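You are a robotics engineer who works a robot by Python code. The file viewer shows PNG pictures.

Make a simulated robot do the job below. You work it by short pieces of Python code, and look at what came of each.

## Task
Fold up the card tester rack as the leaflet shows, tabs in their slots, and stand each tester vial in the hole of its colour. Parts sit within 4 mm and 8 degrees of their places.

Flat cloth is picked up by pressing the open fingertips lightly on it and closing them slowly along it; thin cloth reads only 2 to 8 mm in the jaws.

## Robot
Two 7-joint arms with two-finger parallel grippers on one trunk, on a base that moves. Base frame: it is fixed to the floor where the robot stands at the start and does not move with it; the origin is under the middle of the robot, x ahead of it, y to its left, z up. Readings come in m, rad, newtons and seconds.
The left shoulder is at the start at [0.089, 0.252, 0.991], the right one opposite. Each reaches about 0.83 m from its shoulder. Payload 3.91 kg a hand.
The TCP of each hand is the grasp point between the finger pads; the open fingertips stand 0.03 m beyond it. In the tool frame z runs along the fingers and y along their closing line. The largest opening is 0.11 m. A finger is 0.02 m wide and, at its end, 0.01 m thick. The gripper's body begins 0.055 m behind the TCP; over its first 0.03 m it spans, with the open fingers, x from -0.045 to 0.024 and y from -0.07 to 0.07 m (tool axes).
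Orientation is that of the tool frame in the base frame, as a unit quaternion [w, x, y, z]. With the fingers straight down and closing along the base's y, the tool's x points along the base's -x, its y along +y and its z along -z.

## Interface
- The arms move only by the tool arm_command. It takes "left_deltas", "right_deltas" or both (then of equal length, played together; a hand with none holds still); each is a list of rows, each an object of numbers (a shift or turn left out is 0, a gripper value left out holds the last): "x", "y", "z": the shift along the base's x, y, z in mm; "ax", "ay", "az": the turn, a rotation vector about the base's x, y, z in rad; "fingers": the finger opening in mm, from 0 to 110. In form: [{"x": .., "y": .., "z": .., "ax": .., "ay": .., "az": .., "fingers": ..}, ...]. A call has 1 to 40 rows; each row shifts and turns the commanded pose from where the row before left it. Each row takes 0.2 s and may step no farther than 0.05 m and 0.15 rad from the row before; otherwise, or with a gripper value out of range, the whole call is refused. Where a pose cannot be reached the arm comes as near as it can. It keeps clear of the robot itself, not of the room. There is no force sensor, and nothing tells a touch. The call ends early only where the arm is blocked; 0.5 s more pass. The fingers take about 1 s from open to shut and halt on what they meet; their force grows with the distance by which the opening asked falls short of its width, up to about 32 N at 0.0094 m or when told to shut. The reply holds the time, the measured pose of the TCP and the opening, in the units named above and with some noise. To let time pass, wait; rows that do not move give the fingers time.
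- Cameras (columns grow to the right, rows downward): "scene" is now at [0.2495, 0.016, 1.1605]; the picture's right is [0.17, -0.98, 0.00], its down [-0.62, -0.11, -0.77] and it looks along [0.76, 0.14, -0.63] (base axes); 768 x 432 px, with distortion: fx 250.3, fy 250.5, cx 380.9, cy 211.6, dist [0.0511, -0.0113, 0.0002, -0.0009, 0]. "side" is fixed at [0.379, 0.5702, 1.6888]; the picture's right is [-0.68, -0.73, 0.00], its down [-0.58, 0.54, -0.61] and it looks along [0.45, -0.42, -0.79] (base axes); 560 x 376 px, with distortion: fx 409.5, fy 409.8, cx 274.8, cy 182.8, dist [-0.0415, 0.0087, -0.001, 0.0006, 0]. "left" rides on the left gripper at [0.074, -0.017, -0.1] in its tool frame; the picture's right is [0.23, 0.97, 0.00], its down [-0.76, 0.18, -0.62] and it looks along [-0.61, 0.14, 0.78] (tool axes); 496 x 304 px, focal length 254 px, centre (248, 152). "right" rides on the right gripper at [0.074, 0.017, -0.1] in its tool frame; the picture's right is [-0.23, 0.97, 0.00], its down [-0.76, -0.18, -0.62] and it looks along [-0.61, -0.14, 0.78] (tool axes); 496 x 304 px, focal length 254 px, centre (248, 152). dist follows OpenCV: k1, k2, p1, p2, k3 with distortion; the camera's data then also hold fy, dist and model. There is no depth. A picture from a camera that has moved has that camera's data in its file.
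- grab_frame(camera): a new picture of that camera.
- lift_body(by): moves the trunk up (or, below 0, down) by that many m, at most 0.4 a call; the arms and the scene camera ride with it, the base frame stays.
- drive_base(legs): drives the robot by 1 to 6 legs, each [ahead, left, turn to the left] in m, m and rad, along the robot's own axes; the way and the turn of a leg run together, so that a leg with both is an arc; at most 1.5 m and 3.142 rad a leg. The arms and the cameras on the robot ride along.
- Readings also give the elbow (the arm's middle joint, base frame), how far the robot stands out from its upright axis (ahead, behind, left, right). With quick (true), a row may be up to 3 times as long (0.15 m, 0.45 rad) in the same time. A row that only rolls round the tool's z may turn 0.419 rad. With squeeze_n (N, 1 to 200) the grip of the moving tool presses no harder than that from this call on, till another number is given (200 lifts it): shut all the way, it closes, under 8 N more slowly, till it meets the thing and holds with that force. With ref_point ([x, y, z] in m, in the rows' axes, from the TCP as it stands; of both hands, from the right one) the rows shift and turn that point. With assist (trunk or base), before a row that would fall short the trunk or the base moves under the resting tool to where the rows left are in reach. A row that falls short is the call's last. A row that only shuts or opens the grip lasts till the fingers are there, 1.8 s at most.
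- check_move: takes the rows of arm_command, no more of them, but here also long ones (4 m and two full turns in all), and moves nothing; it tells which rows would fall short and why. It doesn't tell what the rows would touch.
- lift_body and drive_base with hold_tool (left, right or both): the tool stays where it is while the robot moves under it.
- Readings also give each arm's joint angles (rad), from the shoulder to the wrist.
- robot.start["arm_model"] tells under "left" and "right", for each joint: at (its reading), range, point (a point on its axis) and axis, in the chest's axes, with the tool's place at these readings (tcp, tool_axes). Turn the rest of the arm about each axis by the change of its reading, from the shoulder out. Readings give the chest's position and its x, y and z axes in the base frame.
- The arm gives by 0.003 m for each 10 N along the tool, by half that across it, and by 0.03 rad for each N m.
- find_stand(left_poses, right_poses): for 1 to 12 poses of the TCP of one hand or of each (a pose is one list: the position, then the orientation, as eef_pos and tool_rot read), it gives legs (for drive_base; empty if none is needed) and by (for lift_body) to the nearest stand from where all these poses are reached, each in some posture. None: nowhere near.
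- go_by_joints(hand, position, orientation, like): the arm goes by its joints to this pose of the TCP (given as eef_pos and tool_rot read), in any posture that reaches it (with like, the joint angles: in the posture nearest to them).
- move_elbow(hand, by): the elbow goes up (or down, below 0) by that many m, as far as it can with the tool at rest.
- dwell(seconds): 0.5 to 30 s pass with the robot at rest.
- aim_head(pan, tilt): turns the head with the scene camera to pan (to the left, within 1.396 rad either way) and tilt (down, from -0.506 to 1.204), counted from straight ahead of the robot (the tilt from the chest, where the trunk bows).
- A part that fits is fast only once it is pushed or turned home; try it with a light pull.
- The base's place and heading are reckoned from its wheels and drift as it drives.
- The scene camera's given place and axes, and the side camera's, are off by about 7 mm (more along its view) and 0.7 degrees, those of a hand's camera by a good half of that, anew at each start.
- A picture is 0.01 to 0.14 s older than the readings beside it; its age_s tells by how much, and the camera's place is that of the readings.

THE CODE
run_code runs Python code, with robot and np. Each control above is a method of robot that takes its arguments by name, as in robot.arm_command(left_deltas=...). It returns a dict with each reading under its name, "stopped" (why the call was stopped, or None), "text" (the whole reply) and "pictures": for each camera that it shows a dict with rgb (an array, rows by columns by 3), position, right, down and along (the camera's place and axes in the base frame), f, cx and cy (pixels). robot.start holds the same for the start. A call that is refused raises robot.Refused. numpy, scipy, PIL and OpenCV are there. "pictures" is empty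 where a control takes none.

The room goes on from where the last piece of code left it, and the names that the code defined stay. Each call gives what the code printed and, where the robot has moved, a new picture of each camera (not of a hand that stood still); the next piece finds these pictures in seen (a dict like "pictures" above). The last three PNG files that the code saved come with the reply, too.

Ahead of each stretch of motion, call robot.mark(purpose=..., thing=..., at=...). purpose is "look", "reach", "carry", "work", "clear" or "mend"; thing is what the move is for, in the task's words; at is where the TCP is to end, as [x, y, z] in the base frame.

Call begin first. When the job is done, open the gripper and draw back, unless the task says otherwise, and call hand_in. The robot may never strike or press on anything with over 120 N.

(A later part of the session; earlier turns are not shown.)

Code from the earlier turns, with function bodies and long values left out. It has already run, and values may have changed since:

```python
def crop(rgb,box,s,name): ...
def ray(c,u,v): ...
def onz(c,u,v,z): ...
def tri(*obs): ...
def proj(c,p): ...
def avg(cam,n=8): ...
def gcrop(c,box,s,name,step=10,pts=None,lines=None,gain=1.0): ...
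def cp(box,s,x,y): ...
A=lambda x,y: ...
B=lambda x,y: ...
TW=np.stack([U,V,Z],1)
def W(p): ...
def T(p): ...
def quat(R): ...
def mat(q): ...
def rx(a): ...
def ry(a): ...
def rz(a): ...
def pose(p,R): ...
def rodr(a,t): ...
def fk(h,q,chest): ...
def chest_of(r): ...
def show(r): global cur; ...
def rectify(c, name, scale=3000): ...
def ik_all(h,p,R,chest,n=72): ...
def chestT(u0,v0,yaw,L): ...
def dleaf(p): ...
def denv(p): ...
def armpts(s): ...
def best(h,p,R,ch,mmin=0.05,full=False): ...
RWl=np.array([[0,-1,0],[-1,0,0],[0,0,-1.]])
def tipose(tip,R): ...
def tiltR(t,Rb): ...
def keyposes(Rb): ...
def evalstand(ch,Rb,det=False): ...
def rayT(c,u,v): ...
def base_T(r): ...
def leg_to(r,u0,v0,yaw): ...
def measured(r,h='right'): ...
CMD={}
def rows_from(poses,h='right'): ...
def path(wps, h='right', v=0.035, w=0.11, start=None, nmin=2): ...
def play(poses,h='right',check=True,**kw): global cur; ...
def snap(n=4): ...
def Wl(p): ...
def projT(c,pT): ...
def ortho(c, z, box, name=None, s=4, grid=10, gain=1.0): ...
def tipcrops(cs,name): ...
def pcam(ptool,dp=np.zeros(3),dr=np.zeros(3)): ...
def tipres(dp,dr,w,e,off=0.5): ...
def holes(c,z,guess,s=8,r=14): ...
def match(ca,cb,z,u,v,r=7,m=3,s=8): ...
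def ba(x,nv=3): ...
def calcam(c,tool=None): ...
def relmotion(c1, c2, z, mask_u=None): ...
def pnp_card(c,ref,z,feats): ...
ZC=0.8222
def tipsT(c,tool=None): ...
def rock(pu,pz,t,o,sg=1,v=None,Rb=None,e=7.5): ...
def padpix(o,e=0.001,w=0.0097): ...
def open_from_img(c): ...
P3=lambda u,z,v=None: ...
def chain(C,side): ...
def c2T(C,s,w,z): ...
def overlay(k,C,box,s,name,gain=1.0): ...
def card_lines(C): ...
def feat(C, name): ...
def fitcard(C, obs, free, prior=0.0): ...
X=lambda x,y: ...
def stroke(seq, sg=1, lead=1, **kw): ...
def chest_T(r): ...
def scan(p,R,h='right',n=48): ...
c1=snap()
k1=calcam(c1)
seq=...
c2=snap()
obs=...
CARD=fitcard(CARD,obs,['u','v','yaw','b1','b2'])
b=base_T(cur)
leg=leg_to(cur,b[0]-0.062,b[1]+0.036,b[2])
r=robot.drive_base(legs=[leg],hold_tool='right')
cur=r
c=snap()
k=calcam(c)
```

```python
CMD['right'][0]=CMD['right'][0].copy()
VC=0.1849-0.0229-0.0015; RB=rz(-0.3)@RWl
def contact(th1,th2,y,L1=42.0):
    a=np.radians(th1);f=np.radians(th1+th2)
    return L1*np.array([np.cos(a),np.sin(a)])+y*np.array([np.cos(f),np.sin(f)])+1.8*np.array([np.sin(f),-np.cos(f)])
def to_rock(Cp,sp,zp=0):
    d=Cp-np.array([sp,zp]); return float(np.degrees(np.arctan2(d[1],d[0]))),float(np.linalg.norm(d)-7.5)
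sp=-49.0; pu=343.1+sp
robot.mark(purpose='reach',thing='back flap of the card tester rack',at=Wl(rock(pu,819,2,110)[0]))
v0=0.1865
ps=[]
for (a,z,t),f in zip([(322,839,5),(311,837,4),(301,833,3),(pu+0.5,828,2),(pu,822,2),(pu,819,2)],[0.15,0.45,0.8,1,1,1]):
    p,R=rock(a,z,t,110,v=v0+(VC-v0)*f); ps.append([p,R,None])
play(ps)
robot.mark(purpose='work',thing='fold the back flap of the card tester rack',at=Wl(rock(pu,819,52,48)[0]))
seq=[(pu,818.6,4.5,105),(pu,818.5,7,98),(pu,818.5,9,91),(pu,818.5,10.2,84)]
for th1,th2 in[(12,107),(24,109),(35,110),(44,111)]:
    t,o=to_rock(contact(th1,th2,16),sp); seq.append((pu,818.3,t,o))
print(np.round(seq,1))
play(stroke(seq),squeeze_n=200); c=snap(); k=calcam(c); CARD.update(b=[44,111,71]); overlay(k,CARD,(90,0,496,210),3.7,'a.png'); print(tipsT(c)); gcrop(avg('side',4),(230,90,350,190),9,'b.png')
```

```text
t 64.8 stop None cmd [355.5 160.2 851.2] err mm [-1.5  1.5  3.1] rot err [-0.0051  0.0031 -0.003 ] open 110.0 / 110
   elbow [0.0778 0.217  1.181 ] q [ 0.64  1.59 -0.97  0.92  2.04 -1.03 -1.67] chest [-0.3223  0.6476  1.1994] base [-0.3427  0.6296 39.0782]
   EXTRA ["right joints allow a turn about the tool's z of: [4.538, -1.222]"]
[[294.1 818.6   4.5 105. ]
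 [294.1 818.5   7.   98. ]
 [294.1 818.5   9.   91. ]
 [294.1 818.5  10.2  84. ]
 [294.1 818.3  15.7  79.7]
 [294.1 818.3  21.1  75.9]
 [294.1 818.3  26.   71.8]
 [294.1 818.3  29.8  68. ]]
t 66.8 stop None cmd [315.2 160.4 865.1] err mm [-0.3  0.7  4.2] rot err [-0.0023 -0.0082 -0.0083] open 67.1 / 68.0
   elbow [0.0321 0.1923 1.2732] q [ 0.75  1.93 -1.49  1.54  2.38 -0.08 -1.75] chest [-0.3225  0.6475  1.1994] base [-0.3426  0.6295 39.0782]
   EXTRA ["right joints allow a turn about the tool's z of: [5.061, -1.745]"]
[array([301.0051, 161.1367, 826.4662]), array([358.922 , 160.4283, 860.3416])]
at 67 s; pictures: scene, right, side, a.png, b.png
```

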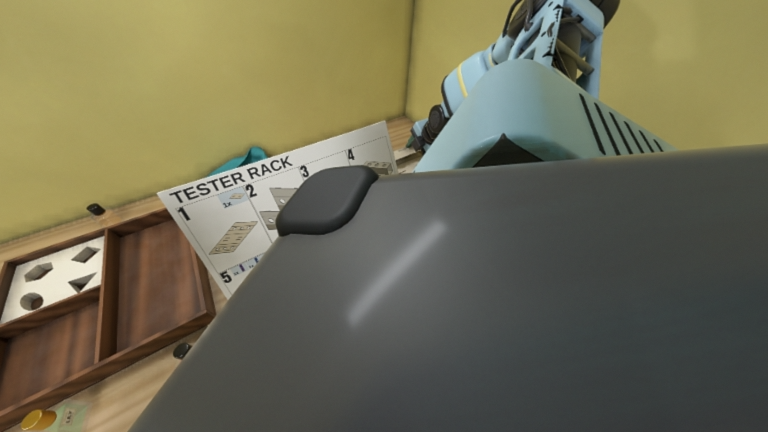

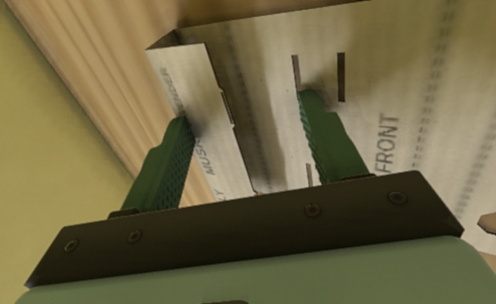

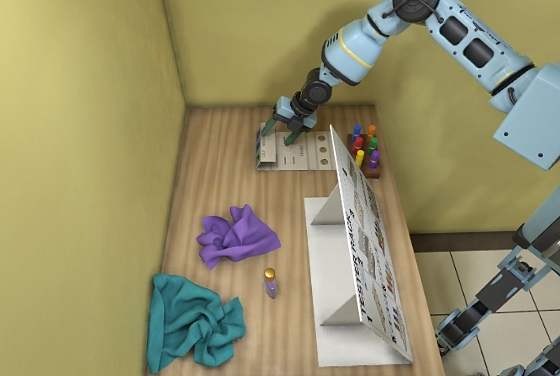

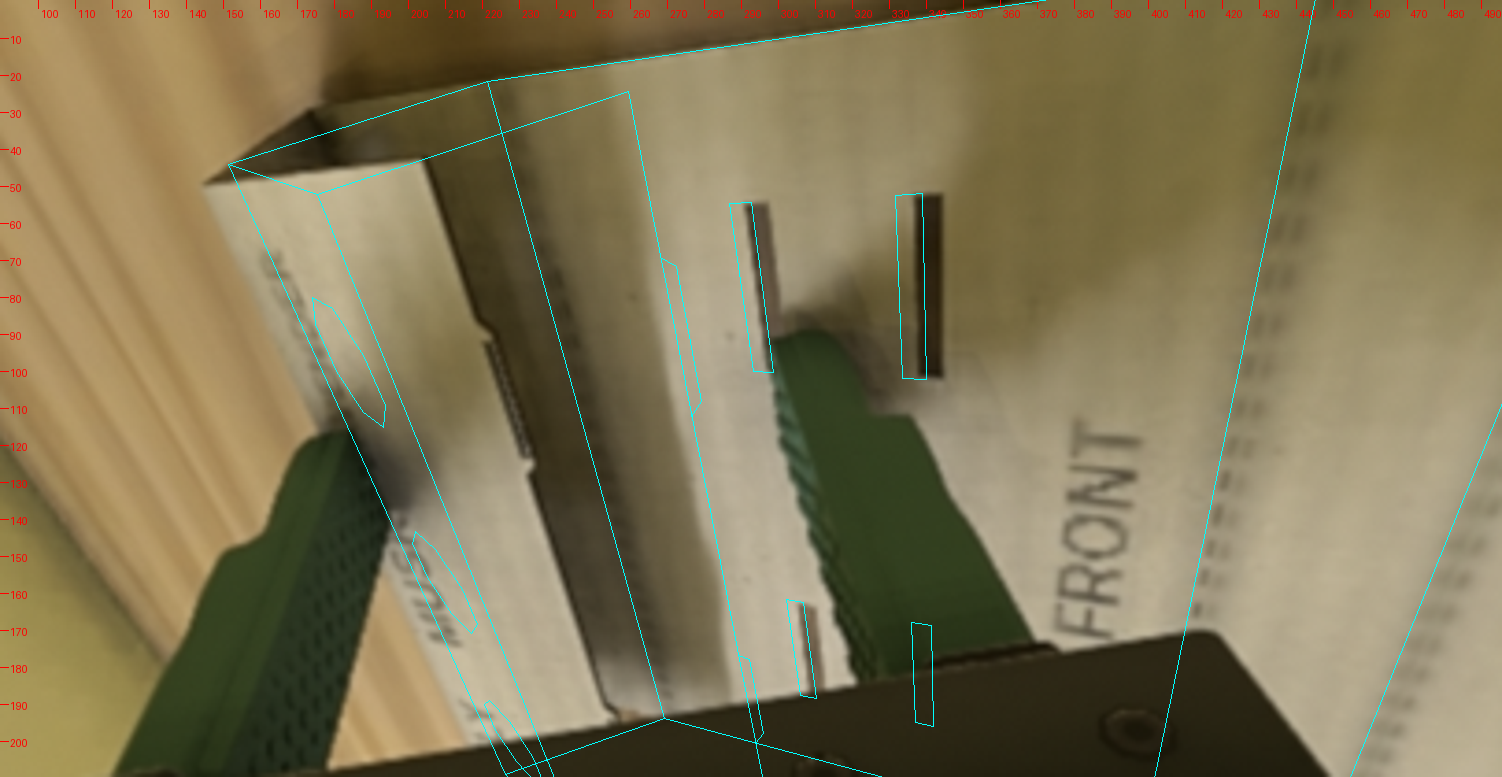

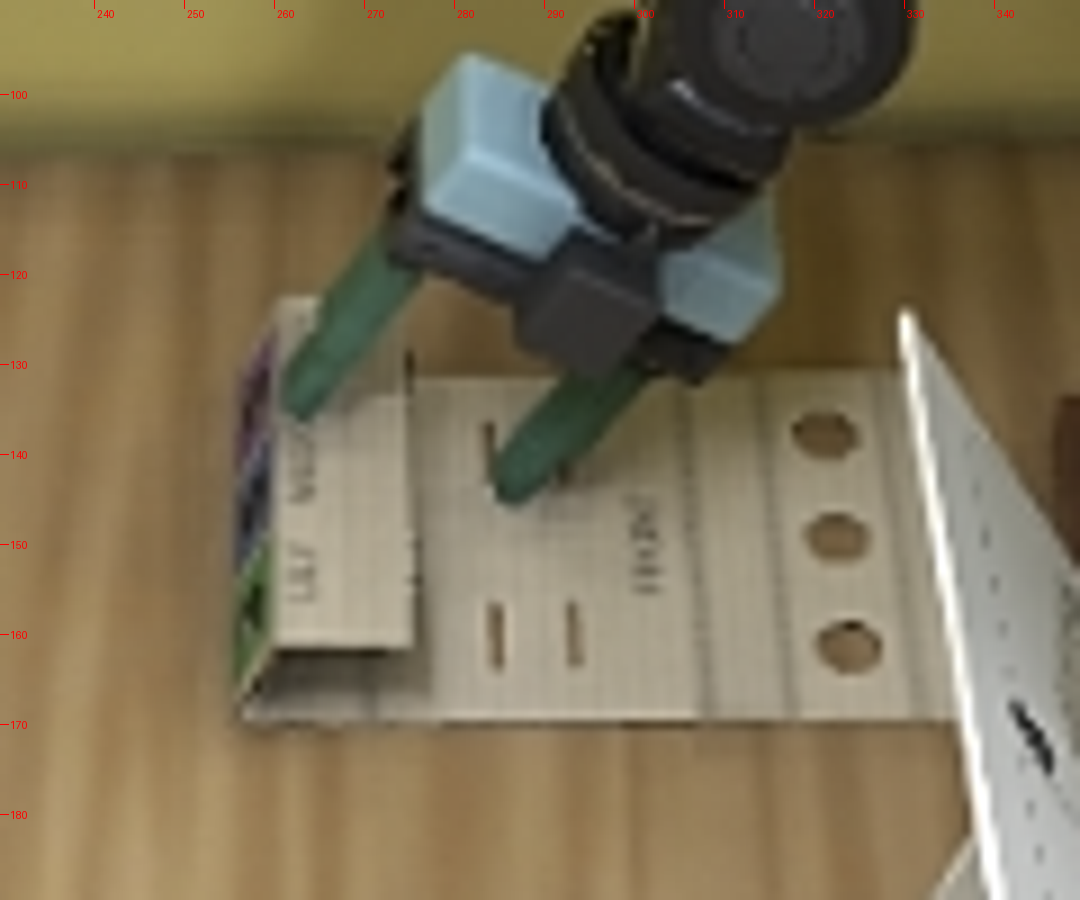

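```python
obs=[(k,('b','slot',-53.7),X(755,203)),(k,('f','slot',-53.7),X(930,194)),(k,('f','slot',-25.7),X(930,378)),(k,('b','slot',25.7),X(806,605)),(k,('b',1,-74.7),X(312,108)),(k,('b',2,-74.7),X(207,183)),(k,('b',3,-74.7),X(430,160)),
 (k,('b','tab',-49.7),X(496,341)),(k,('b','tab',-29.7),X(534,456))]
CARD=fitcard(dict(CARD,b=[5,110,71]),obs,['u','v','yaw','b0','b1','b2']); print(chain(CARD,'b')[0]); overlay(k,CARD,(90,0,496,210),3.7,'a.png')
def tipsC(c,C=None):
    C=CARD if C is None else C
    return [np.round((t-np.array([C['u'],C['v'],ZC*1000]))@rz(C['yaw']),1) for t in tipsT(c)]
print(tipsC(c))
```

```text
fit {'u': np.float64(340.7), 'v': np.float64(185.0), 'yaw': np.float64(-0.4), 'b0': np.float64(0.8), 'b1': np.float64(110.0), 'b2': np.float64(72.4)} res [ 0.4  0.  -0.5  0.1  0.3  0.6  0.2 -0.3 -0.3  0.2  0.4  0.2 -0.  -0.7 -0.3 -0.5 -0.2  0.5]
[[  0.       0.    ]
 [ 41.9964   0.5528]
 [ 27.9921  37.487 ]
 [-13.1449  35.2092]]
[array([-39.5, -24.1,   4.3]), array([ 18.4, -24.4,  38.1])]
at 67 s; pictures: a.png
```

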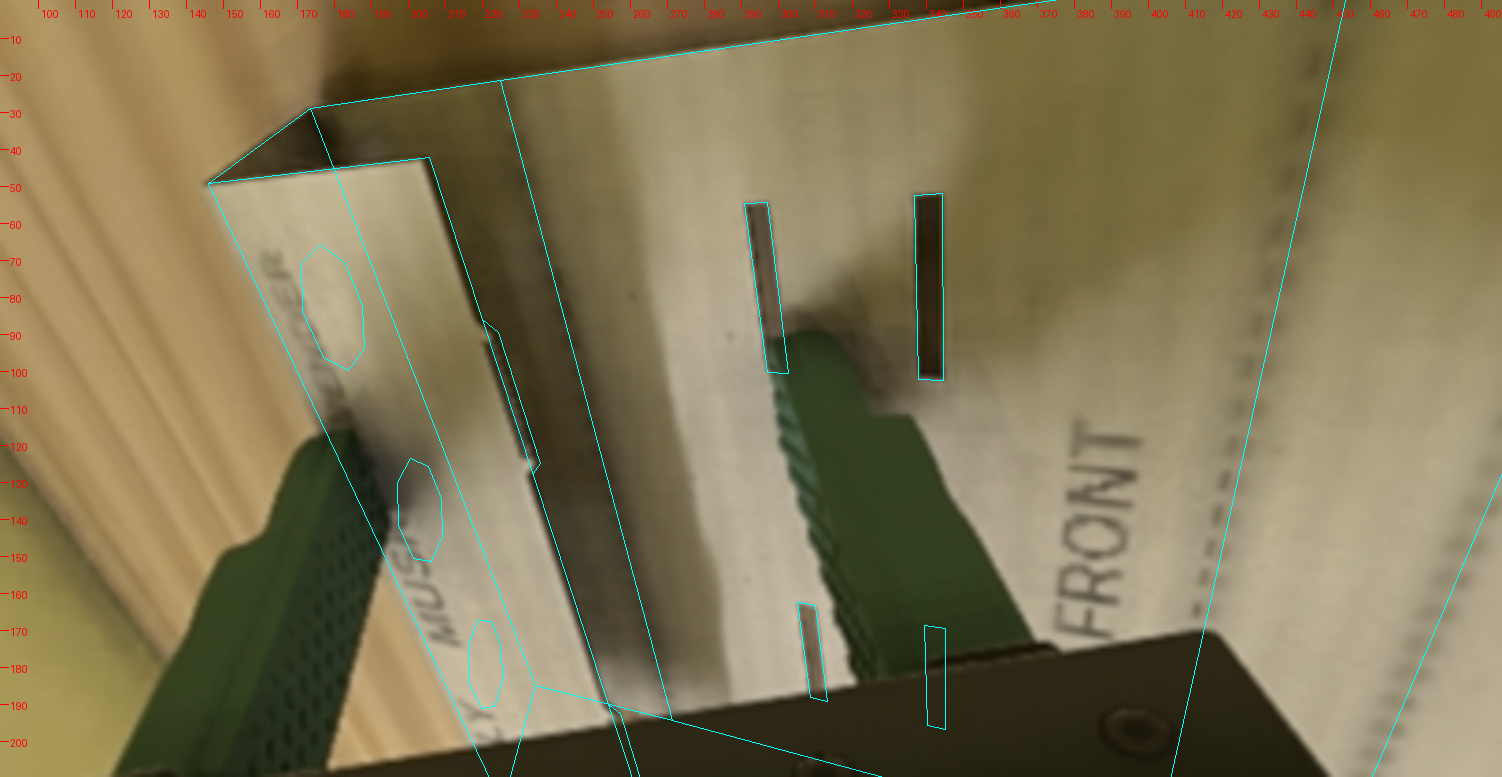

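```python
robot.mark(purpose='mend',thing='back flap of the card tester rack',at=Wl(rock(pu,819,-1,86)[0]))
seq=[(pu,819,29,76),(pu,819.2,26,87),(pu,819.3,21,96),(pu,819.3,14,100),(pu,819.3,7,100),(pu,819.3,1.5,96),(pu,819.5,-0.8,91),(pu,819.5,-0.9,86)]
play(stroke(seq),squeeze_n=200); c=snap(); k=calcam(c); CARD.update(b=[0,85,72]); overlay(k,CARD,(90,0,496,210),3.7,'a.png'); print(tipsC(c))
```

```text
t 69.1 stop None cmd [345.1 160.2 848.8] err mm [2.  3.6 5.1] rot err [-0.0057 -0.0178 -0.0047] open 86.3 / 86
   elbow [0.076  0.2181 1.1844] q [ 0.62  1.6  -0.96  0.94  2.05 -1.05 -1.66] chest [-0.3224  0.6477  1.1994] base [-0.3426  0.6295 39.0782]
   EXTRA ["right joints allow a turn about the tool's z of: [4.538, -1.222]"]
[array([-36.5, -21.1,   1.6]), array([ 49.8, -21.4,   1.8])]
at 69 s; pictures: scene, right, side, a.png
```

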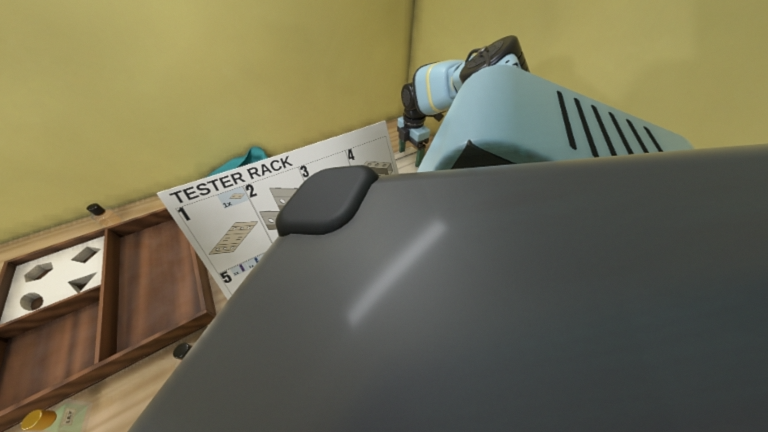

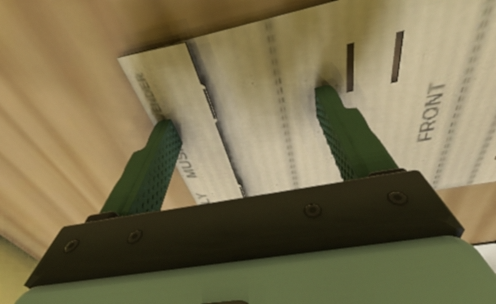

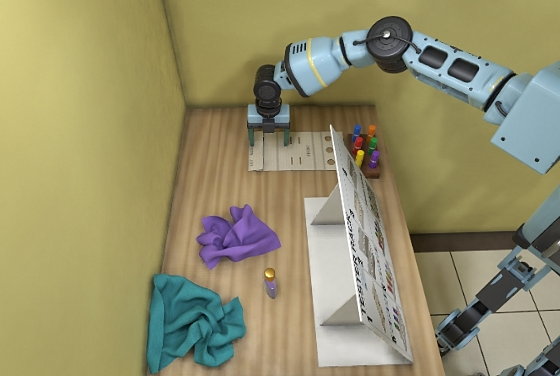

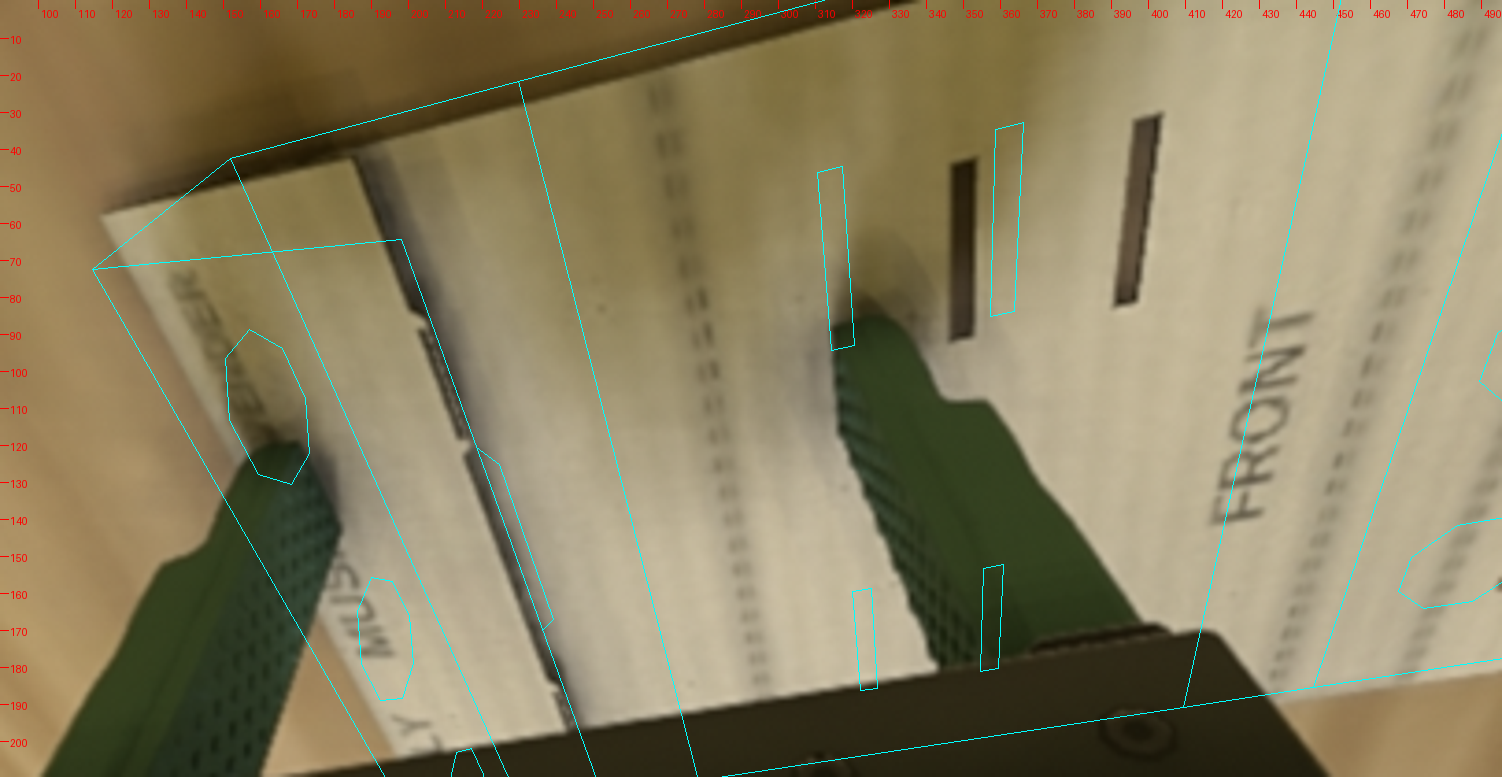

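```python
obs=[(k,('b','slot',-53.7),X(964,160)),(k,('b','slot',-25.7),X(961,340)),(k,('f','slot',-53.7),X(1148,117)),(k,('f','slot',-25.7),X(1125,305))]
CARD=fitcard(dict(CARD,u=323,b=[0,0,178]),obs,['u','v','yaw']); print(tipsC(c))
pu=295.5
seq=[(pu,819.3,3.5,89.5),(pu,819.3,8,95),(pu,819.3,12,102),(pu,819.3,15,110),(pu,819.5,17,110)]
play(stroke(seq),squeeze_n=200); c=snap(); k=calcam(c); CARD.update(b=[0,40,90]); overlay(k,CARD,(90,0,496,210),3.7,'a.png'); print(tipsC(c)); gcrop(avg('side',4),(230,90,390,190),8,'b.png')
```

```text
fit {'u': np.float64(322.4), 'v': np.float64(188.1), 'yaw': np.float64(-0.4)} res [-0.1 -0.1  0.2  0.2  0.  -0.3 -0.1  0.4]
[array([-18.3, -24.1,   1.6]), array([ 68. , -24.3,   1.8])]
t 70.6 stop None cmd [346.5 160.2 866.5] err mm [-0.5  2.   1.9] rot err [-0.0007  0.0027 -0.0019] open 109.9 / 110
   elbow [0.0579 0.2077 1.2481] q [ 0.54  1.82 -1.17  1.26  2.35 -0.52 -1.71] chest [-0.3224  0.6475  1.1998] base [-0.3426  0.6295 39.0782]
   EXTRA ["right joints allow a turn about the tool's z of: [5.061, -1.396]"]
[array([-20.2, -25.8,   1.6]), array([ 85. , -25.7,  33.4])]
at 71 s; pictures: scene, right, side, a.png, b.png
```

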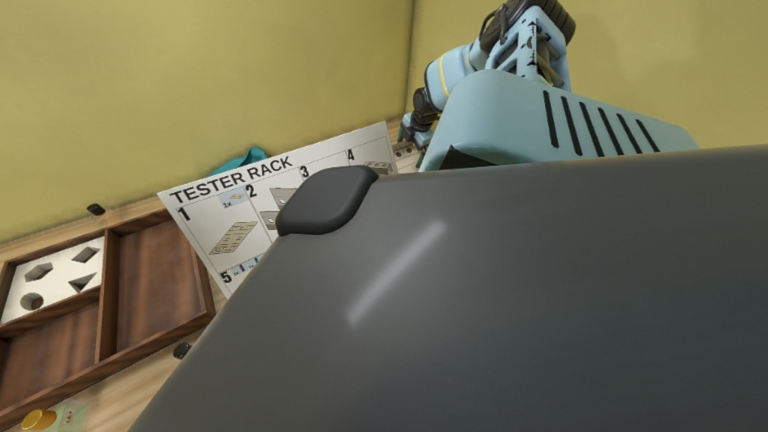

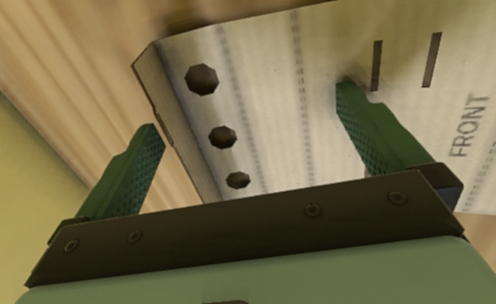

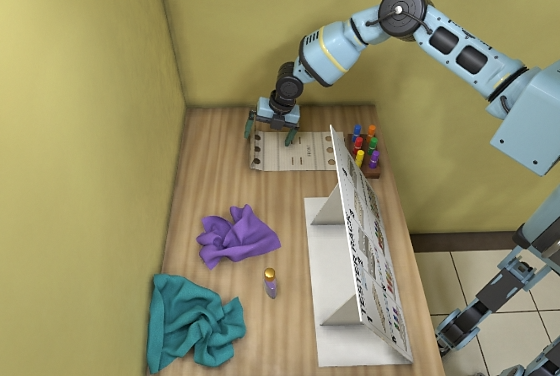

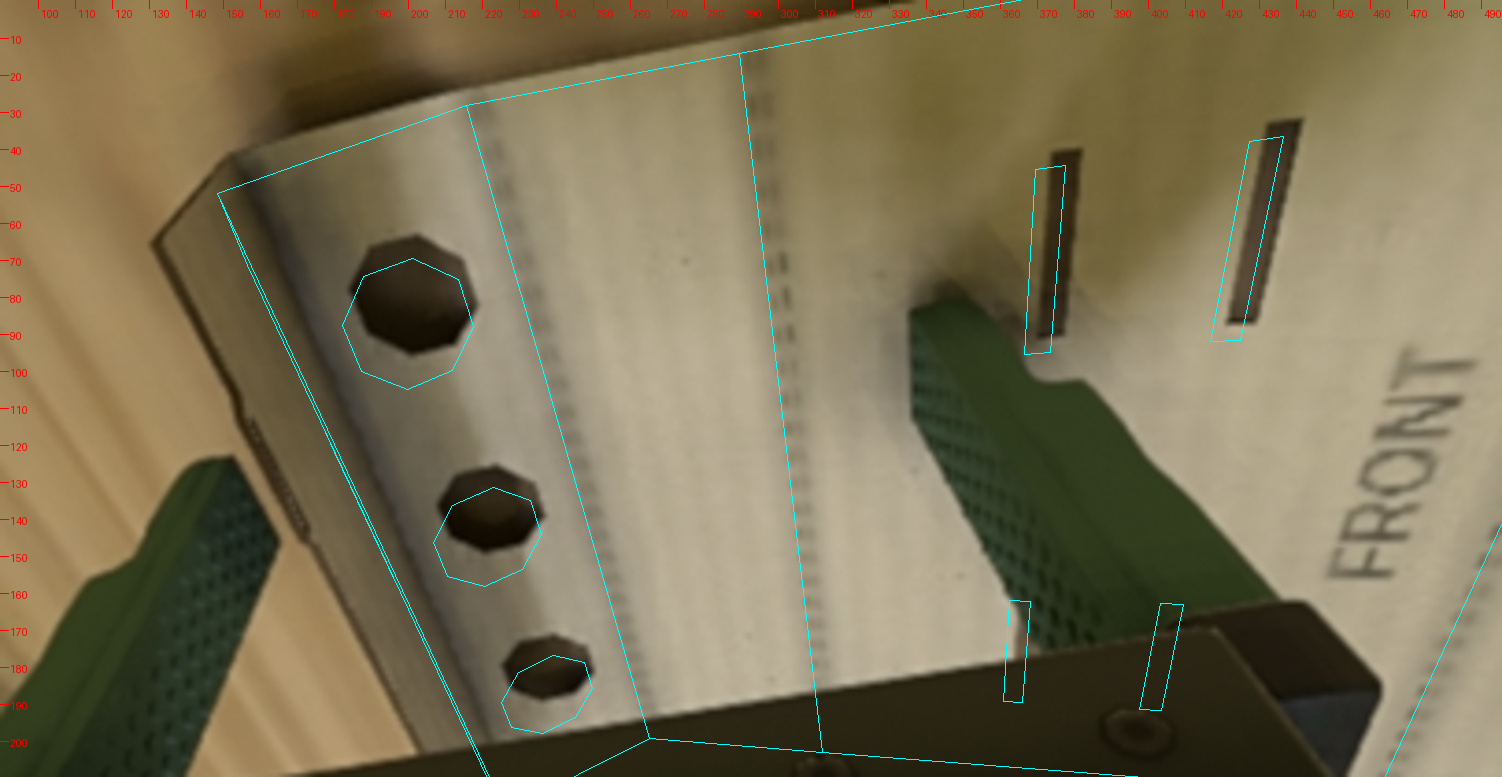

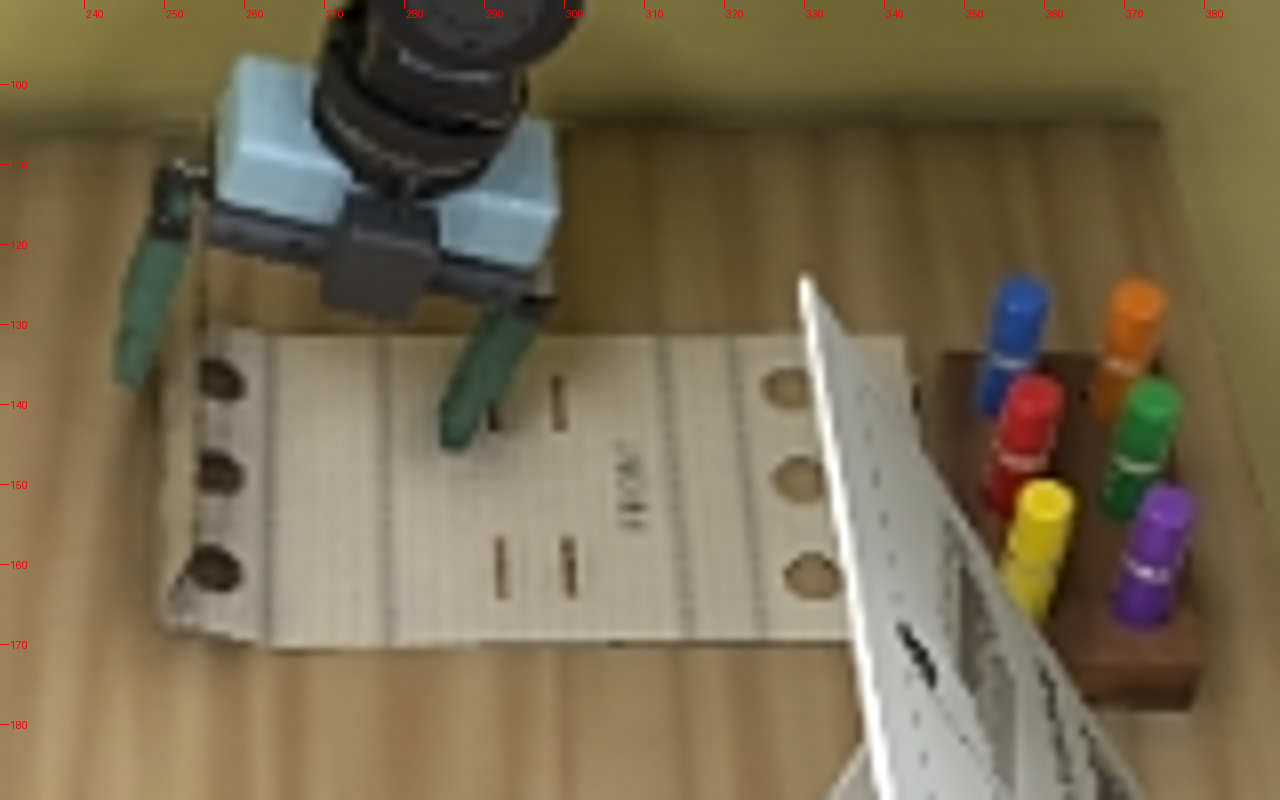

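```python
obs=[(k,('b','slot',-53.7),X(1067,151)),(k,('b','slot',-25.7),X(1051,336)),(k,('f','slot',-53.7),X(1285,121)),(k,('f','slot',-25.7),X(1241,324)),
(k,('b','hole',-45.8),X(413,294)),(k,('b','hole',0),X(491,508)),(k,('b','hole',45.8),X(548,667)),(k,('b',2,-74.7),X(234,157)),(k,('b',3,-74.7),X(159,243)),(k,('b','tab',-49.7),X(251,422)),(k,('b','tab',-29.7),X(308,527))]
CARD=fitcard(dict(CARD,b=[0,25,90]),obs,['u','v','yaw','b1','b2']); print(chain(CARD,'b')[0]); overlay(k,CARD,(90,0,496,210),3.7,'a.png'); print(tipsC(c))
```

```text
fit {'u': np.float64(320.6), 'v': np.float64(186.2), 'yaw': np.float64(-0.1), 'b1': np.float64(15.0), 'b2': np.float64(96.0)} res [-0.7 -0.4 -0.1  1.1  0.1 -0.7  0.5  0.5 -0.   1.2 -0.   0.2  0.3 -0.3  0.  -0.7  0.2 -0.4 -0.5 -1.   0.2  1.1]
[[ 0.      0.    ]
 [42.      0.    ]
 [80.1548 10.2206]
 [65.3608 48.6729]]
[array([-18.5, -23.8,   1.6]), array([ 86.7, -24.3,  33.4])]
at 71 s; pictures: a.png
```

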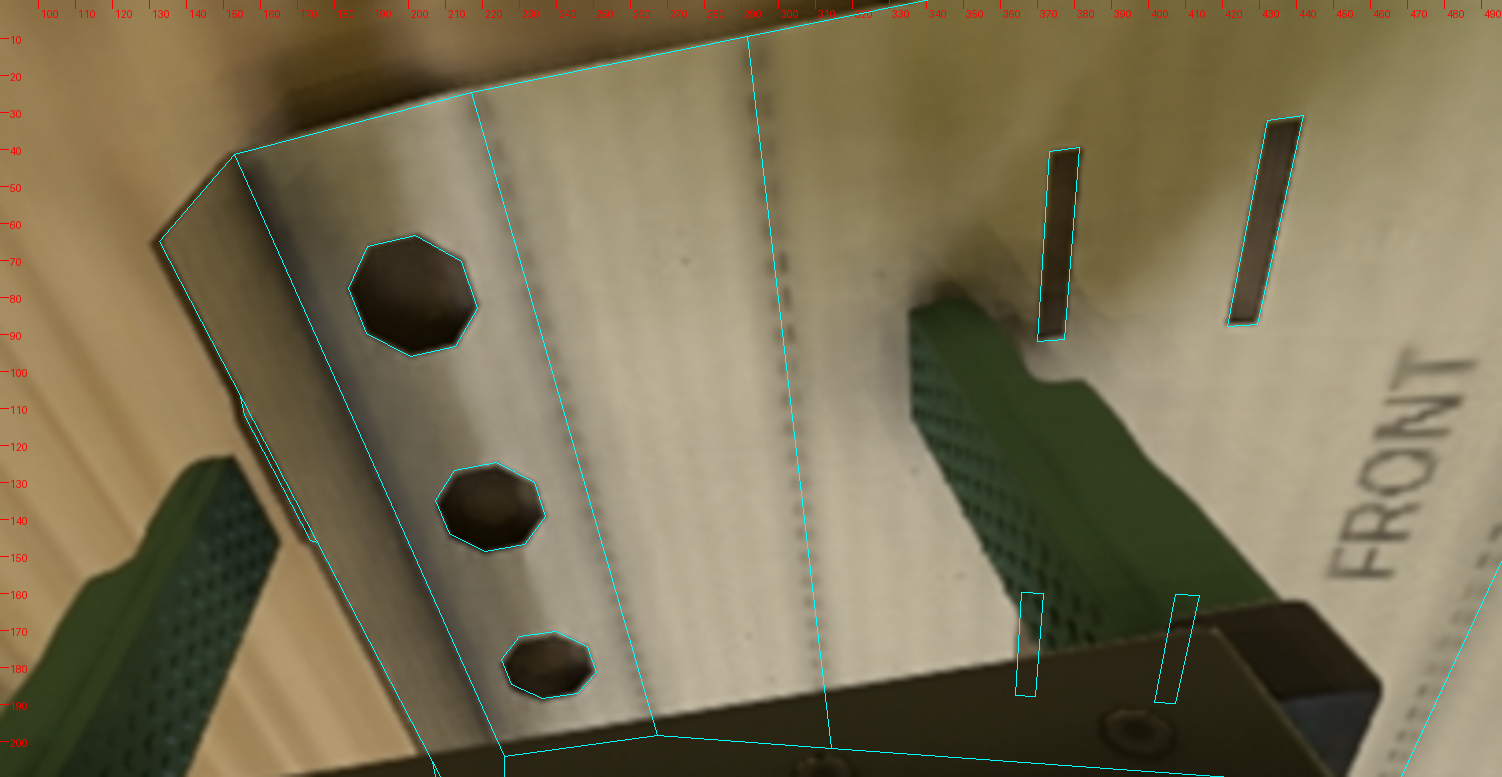

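```python
pu=320.0
robot.mark(purpose='work',thing='fold the back flap of the card tester rack',at=Wl(rock(pu,819,19,47)[0]))
seq=[(299,819.3,13,110),(306,819.3,9,110),(314,819.3,5,110),(319,819.2,2.5,106),(pu,818.8,2,101.5),(pu,818.6,3,98),(pu,818.6,8,94.5),(pu,818.6,11.8,91),(pu,818.6,14.5,87.4),(pu,818.6,16.6,83.8),(pu,818.6,18.2,80),(pu,818.6,19.4,76),(pu,818.6,20.3,71.5),(pu,818.6,21,66.5),(pu,818.6,21,61.5),(pu,818.6,21,56.5)]
play(stroke(seq),squeeze_n=16); c=snap(); k=calcam(c); CARD.update(u=344,b=[0,110,96]); overlay(k,CARD,(90,0,496,210),3.7,'a.png'); print(tipsC(c))
```

```text
t 74.2 stop None cmd [342.6 160.4 859.5] err mm [1.1 2.7 3.2] rot err [ 0.0002 -0.008  -0.0075] open 55.8 / 56.5
   elbow [0.0567 0.21   1.2541] q [ 0.52  1.84 -1.22  1.33  2.44 -0.35 -1.76] chest [-0.3227  0.6476  1.1998] base [-0.3427  0.6296 39.0782]
   EXTRA ["right joints allow a turn about the tool's z of: [5.061, -1.396]"]
[array([-15.2, -23. ,   2.4]), array([ 36.7, -23.6,  22.8])]
at 74 s; pictures: scene, right, side, a.png
```

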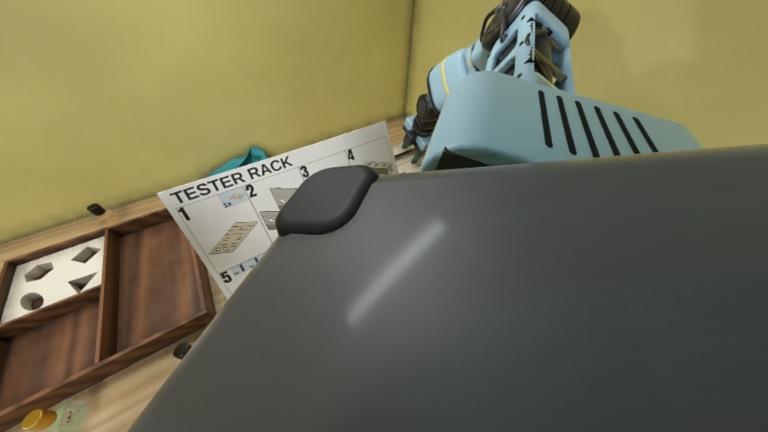

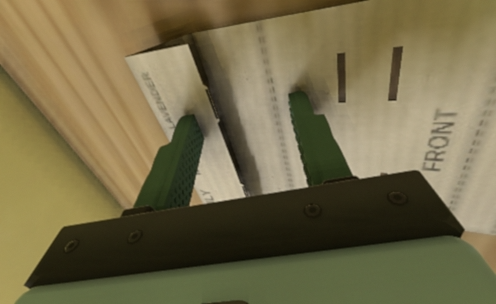

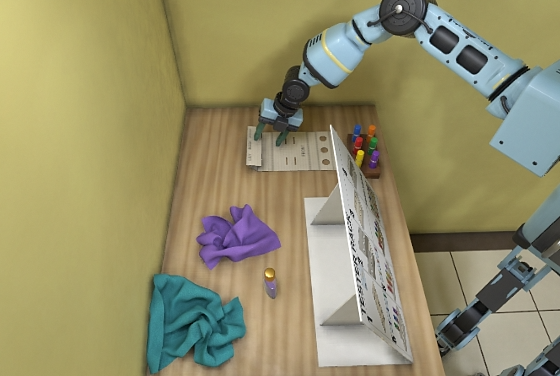

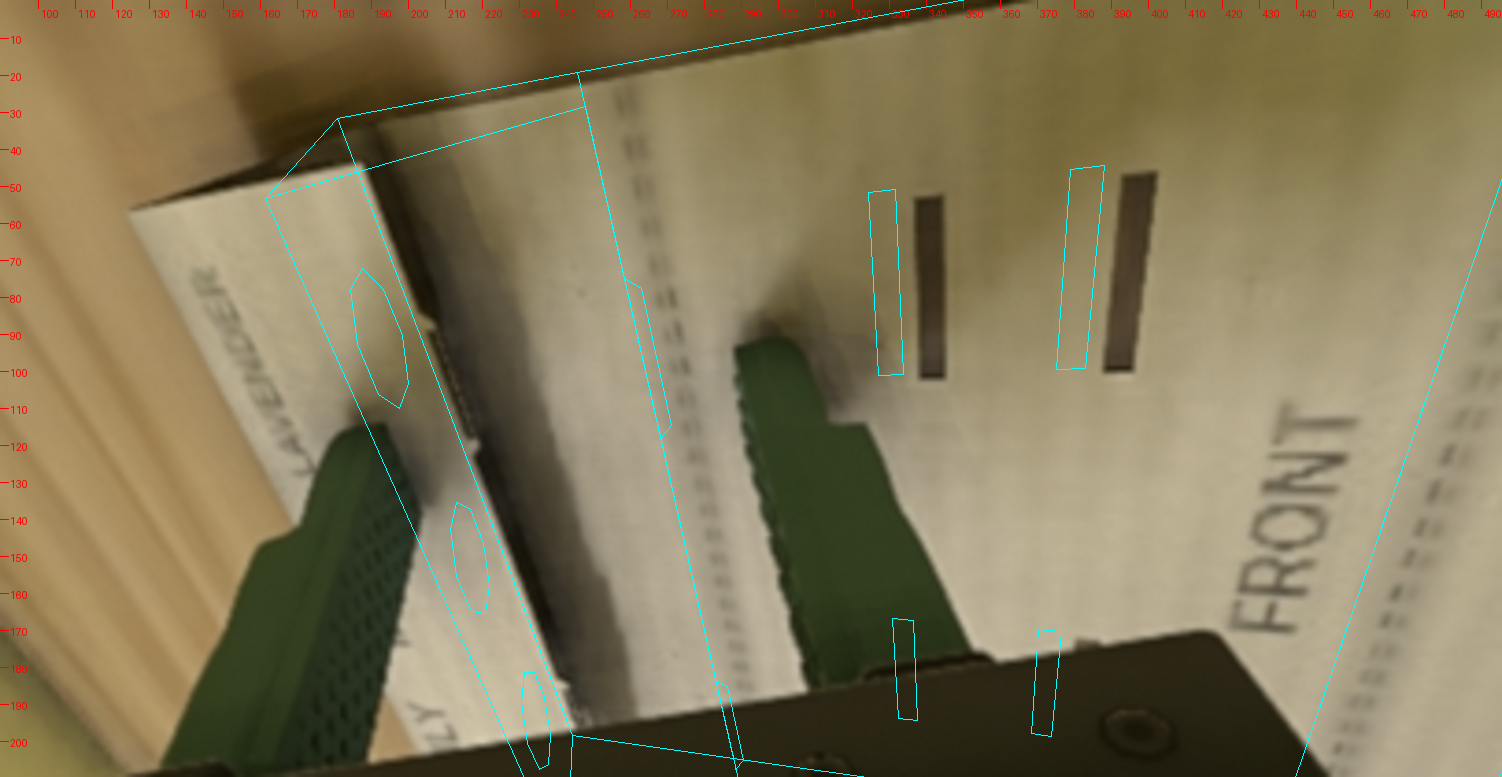

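```python
obs=[(k,('b','slot',-53.7),X(929,197)),(k,('b','slot',-25.7),X(932,379)),(k,('f','slot',-53.7),X(1139,174)),(k,('f','slot',-25.7),X(1119,373)),
(k,('b',2,-74.7),X(133,212)),(k,('b',3,-74.7),X(362,166)),(k,('b','tab',-49.7),X(434,331)),(k,('b','tab',-29.7),X(474,438))]
CARD=fitcard(dict(CARD,b=[0,40,135]),obs,['u','v','yaw','b1','b2']); print(chain(CARD,'b')[0],tipsC(c))
robot.mark(purpose='mend',thing='back flap of the card tester rack',at=Wl(rock(pu,819,-1,106)[0]))
seq=[(pu,819,23,64),(pu,819,24,75),(pu,819,23,87),(pu,819,21,99),(pu,819,18,110),(pu,819,13,110),(pu,819,7,110),(pu,819.2,2,110),(pu,819.5,-0.6,110)]
play(stroke(seq),squeeze_n=200); c=snap(); k=calcam(c); CARD.update(b=[0,18,96]); overlay(k,CARD,(90,0,496,210),3.7,'a.png'); print(tipsC(c))
```

```text
fit {'u': np.float64(337.6), 'v': np.float64(188.2), 'yaw': np.float64(0.5), 'b1': np.float64(40.1), 'b2': np.float64(147.9)} res [-0.2  0.1  0.6  0.9  0.6 -0.5  0.3  0.6 -1.3  1.   0.  -0.4 -0.7 -0.5 -0.2  0.2]
[[ 0.      0.    ]
 [42.      0.    ]
 [72.1925 25.4689]
 [31.4007 19.6838]] [array([ -9. , -24.9,   2.4]), array([ 42.9, -26. ,  22.8])]
t 76.4 stop None cmd [382.8 160.2 848.8] err mm [-0.6  2.   3. ] rot err [ 0.      0.0066 -0.0003] open 109.7 / 110
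   elbow [0.1007 0.2521 1.1236] q [ 0.81  1.35 -0.67  0.57  1.64 -1.31 -1.77] chest [-0.3221  0.6476  1.1999] base [-0.3426  0.6295 39.0782]
   EXTRA ["right joints allow a turn about the tool's z of: [4.712, -1.222]"]
[array([-10.9, -25.6,   0.5]), array([ 98.8, -27.2,  -1.3])]
at 76 s; pictures: scene, right, side, a.png
```

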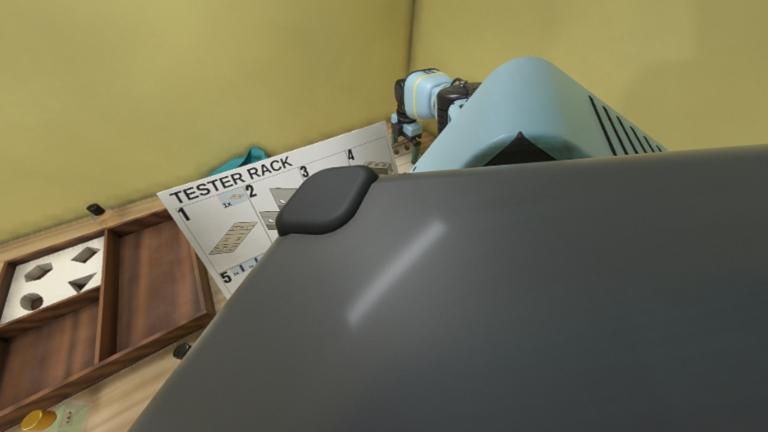

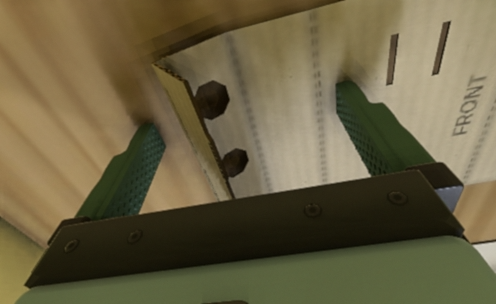

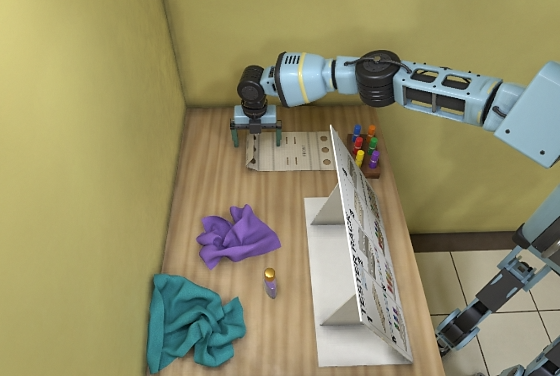

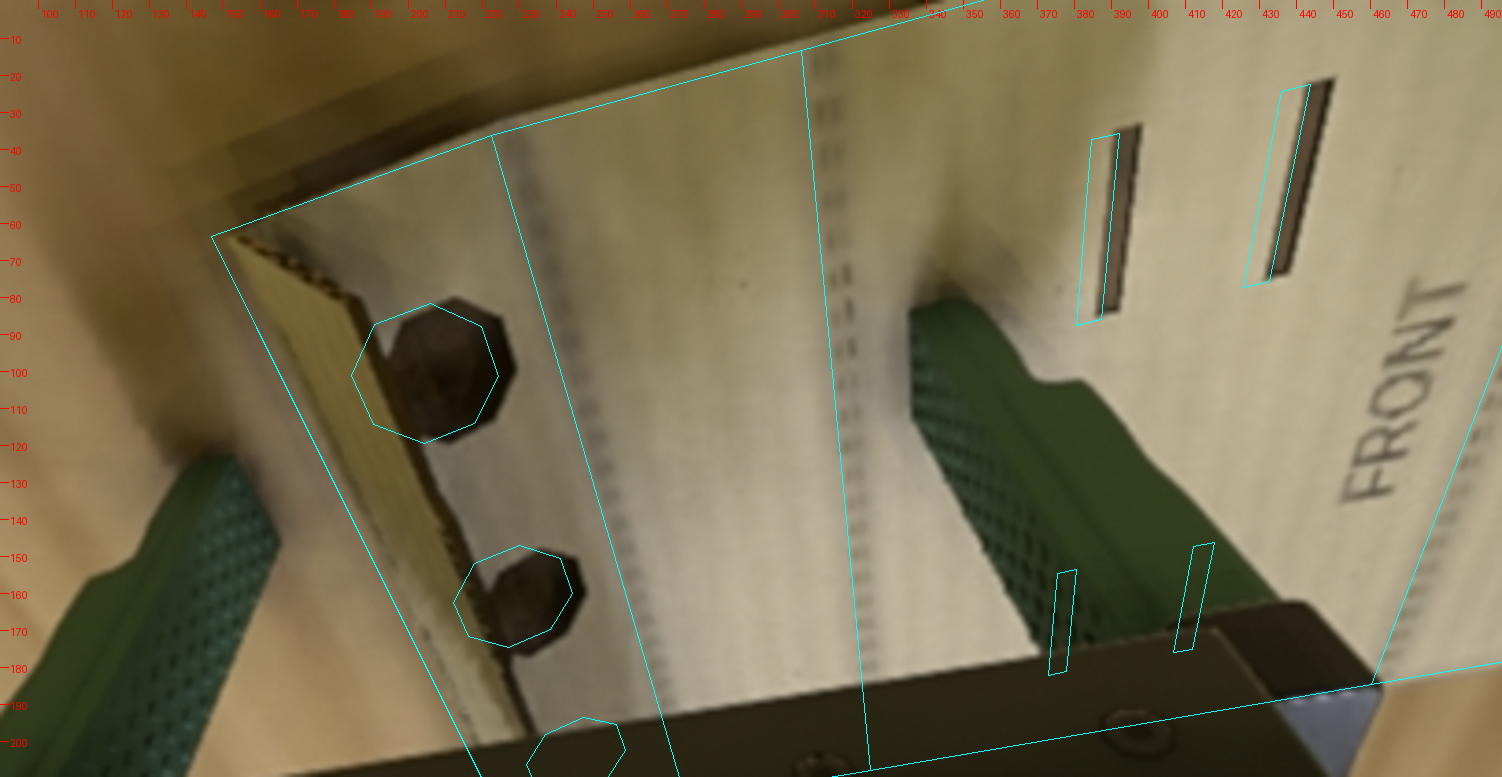

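```python
obs=[(k,('b','slot',-53.7),X(1130,127)),(k,('b','slot',-25.7),X(1107,314)),(k,('f','slot',-53.7),X(1322,80)),(k,('f','slot',-25.7),X(1277,275)),
(k,('b',2,-74.7),X(232,232)),(k,('b',3,-74.7),X(358,295)),(k,('b','hole',-45.8),X(446,370)),(k,('b',1,-74.7),X(512,120))]
CARD=fitcard(dict(CARD,b=[0,24,100]),obs,['u','v','yaw','b1','b2']); print(chain(CARD,'b')[0],tipsC(c)); overlay(k,CARD,(90,0,496,210),3.7,'a.png')
```

```text
fit {'u': np.float64(334.9), 'v': np.float64(187.3), 'yaw': np.float64(0.1), 'b1': np.float64(26.0), 'b2': np.float64(97.8)} res [-0.3 -0.2  0.4  0.1 -0.3 -0.4  0.   0.5  0.2 -0.6 -0.  -0.   0.5  0.2 -0.3  0.3]
[[ 0.      0.    ]
 [42.      0.    ]
 [77.4964 17.3279]
 [54.5883 51.572 ]] [array([ -8.1, -24.8,   0.5]), array([101.6, -25.7,  -1.3])]
at 76 s; pictures: a.png
```

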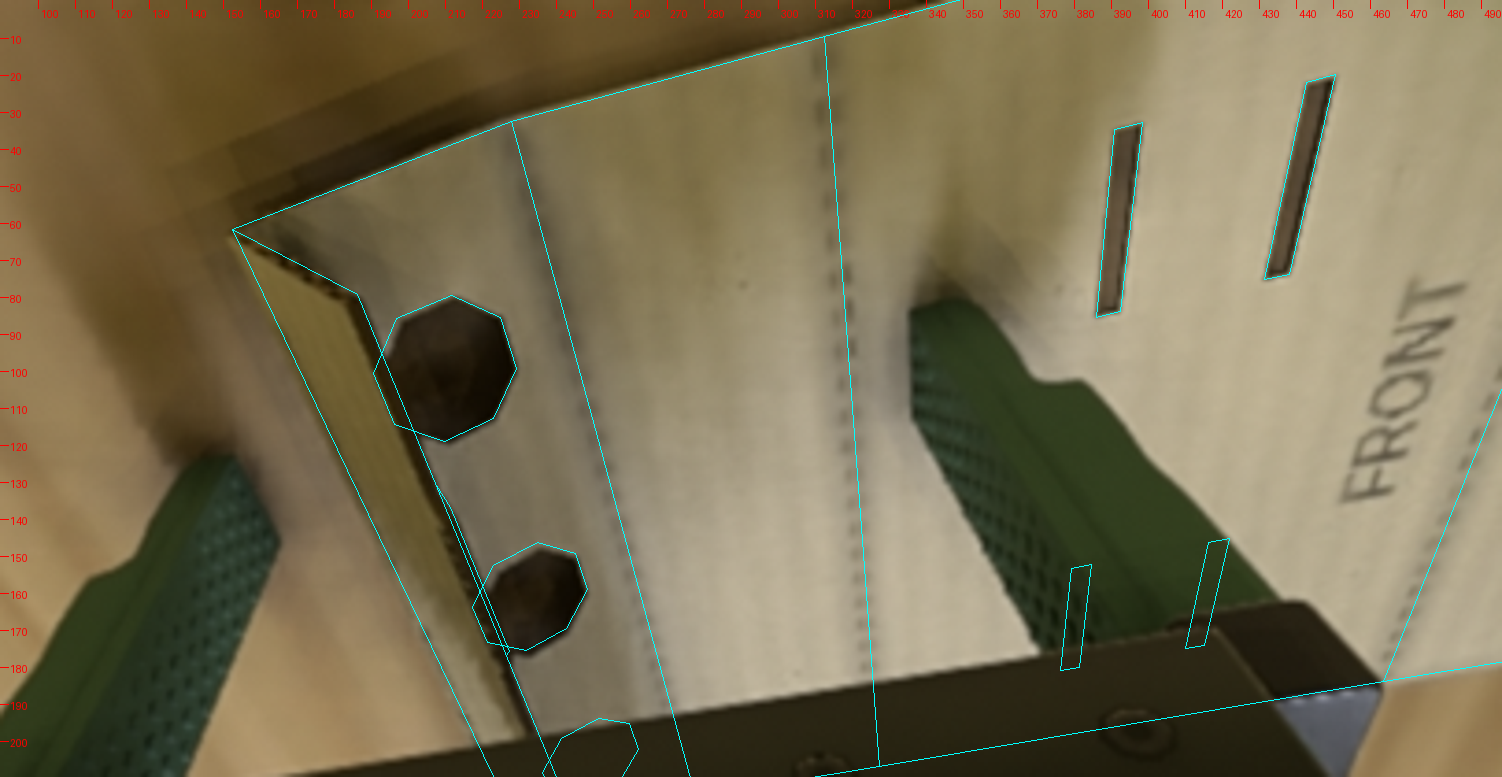

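```python
pu=300.6; VC=0.1873-0.0229-0.002; RB=RWl.copy()
robot.mark(purpose='work',thing='fold the back flap of the card tester rack',at=Wl(rock(pu,819,16,55)[0]))
seq=[(320,826,0,110),(315,828,0,110),(305,827,0,110),(pu,823,-0.3,110),(pu,818.8,-0.3,110),(pu,818.6,0,105),(pu,818.6,3.5,101.3),(pu,818.6,7.5,97.6),(pu,818.6,10.5,93.8),(pu,818.6,12.8,89.8),(pu,818.6,14.7,85.3),(pu,818.6,16.2,80.3),(pu,818.6,17.3,75),(pu,818.6,18,69.5),(pu,818.6,18,64.5)]
play(stroke(seq),squeeze_n=18); c=snap(); k=calcam(c); CARD.update(b=[0,110,98]); overlay(k,CARD,(90,0,496,210),3.7,'a.png'); print(tipsC(c))
```

```text
t 79.9 stop None cmd [329.1 162.4 859.5] err mm [-0.5  1.1  2.9] rot err [ 0.0007 -0.0011 -0.0064] open 63.9 / 64.5
   elbow [0.0625 0.2149 1.2663] q [ 0.41  1.87 -1.17  1.35  2.55 -0.38 -1.84] chest [-0.3223  0.6477  1.1993] base [-0.3427  0.6296 39.0782]
   EXTRA ["right joints allow a turn about the tool's z of: [5.061, -1.396]"]
[array([-27.4, -23.6,   1.8]), array([ 33.4, -24.1,  21.6])]
at 80 s; pictures: scene, right, side, a.png
```

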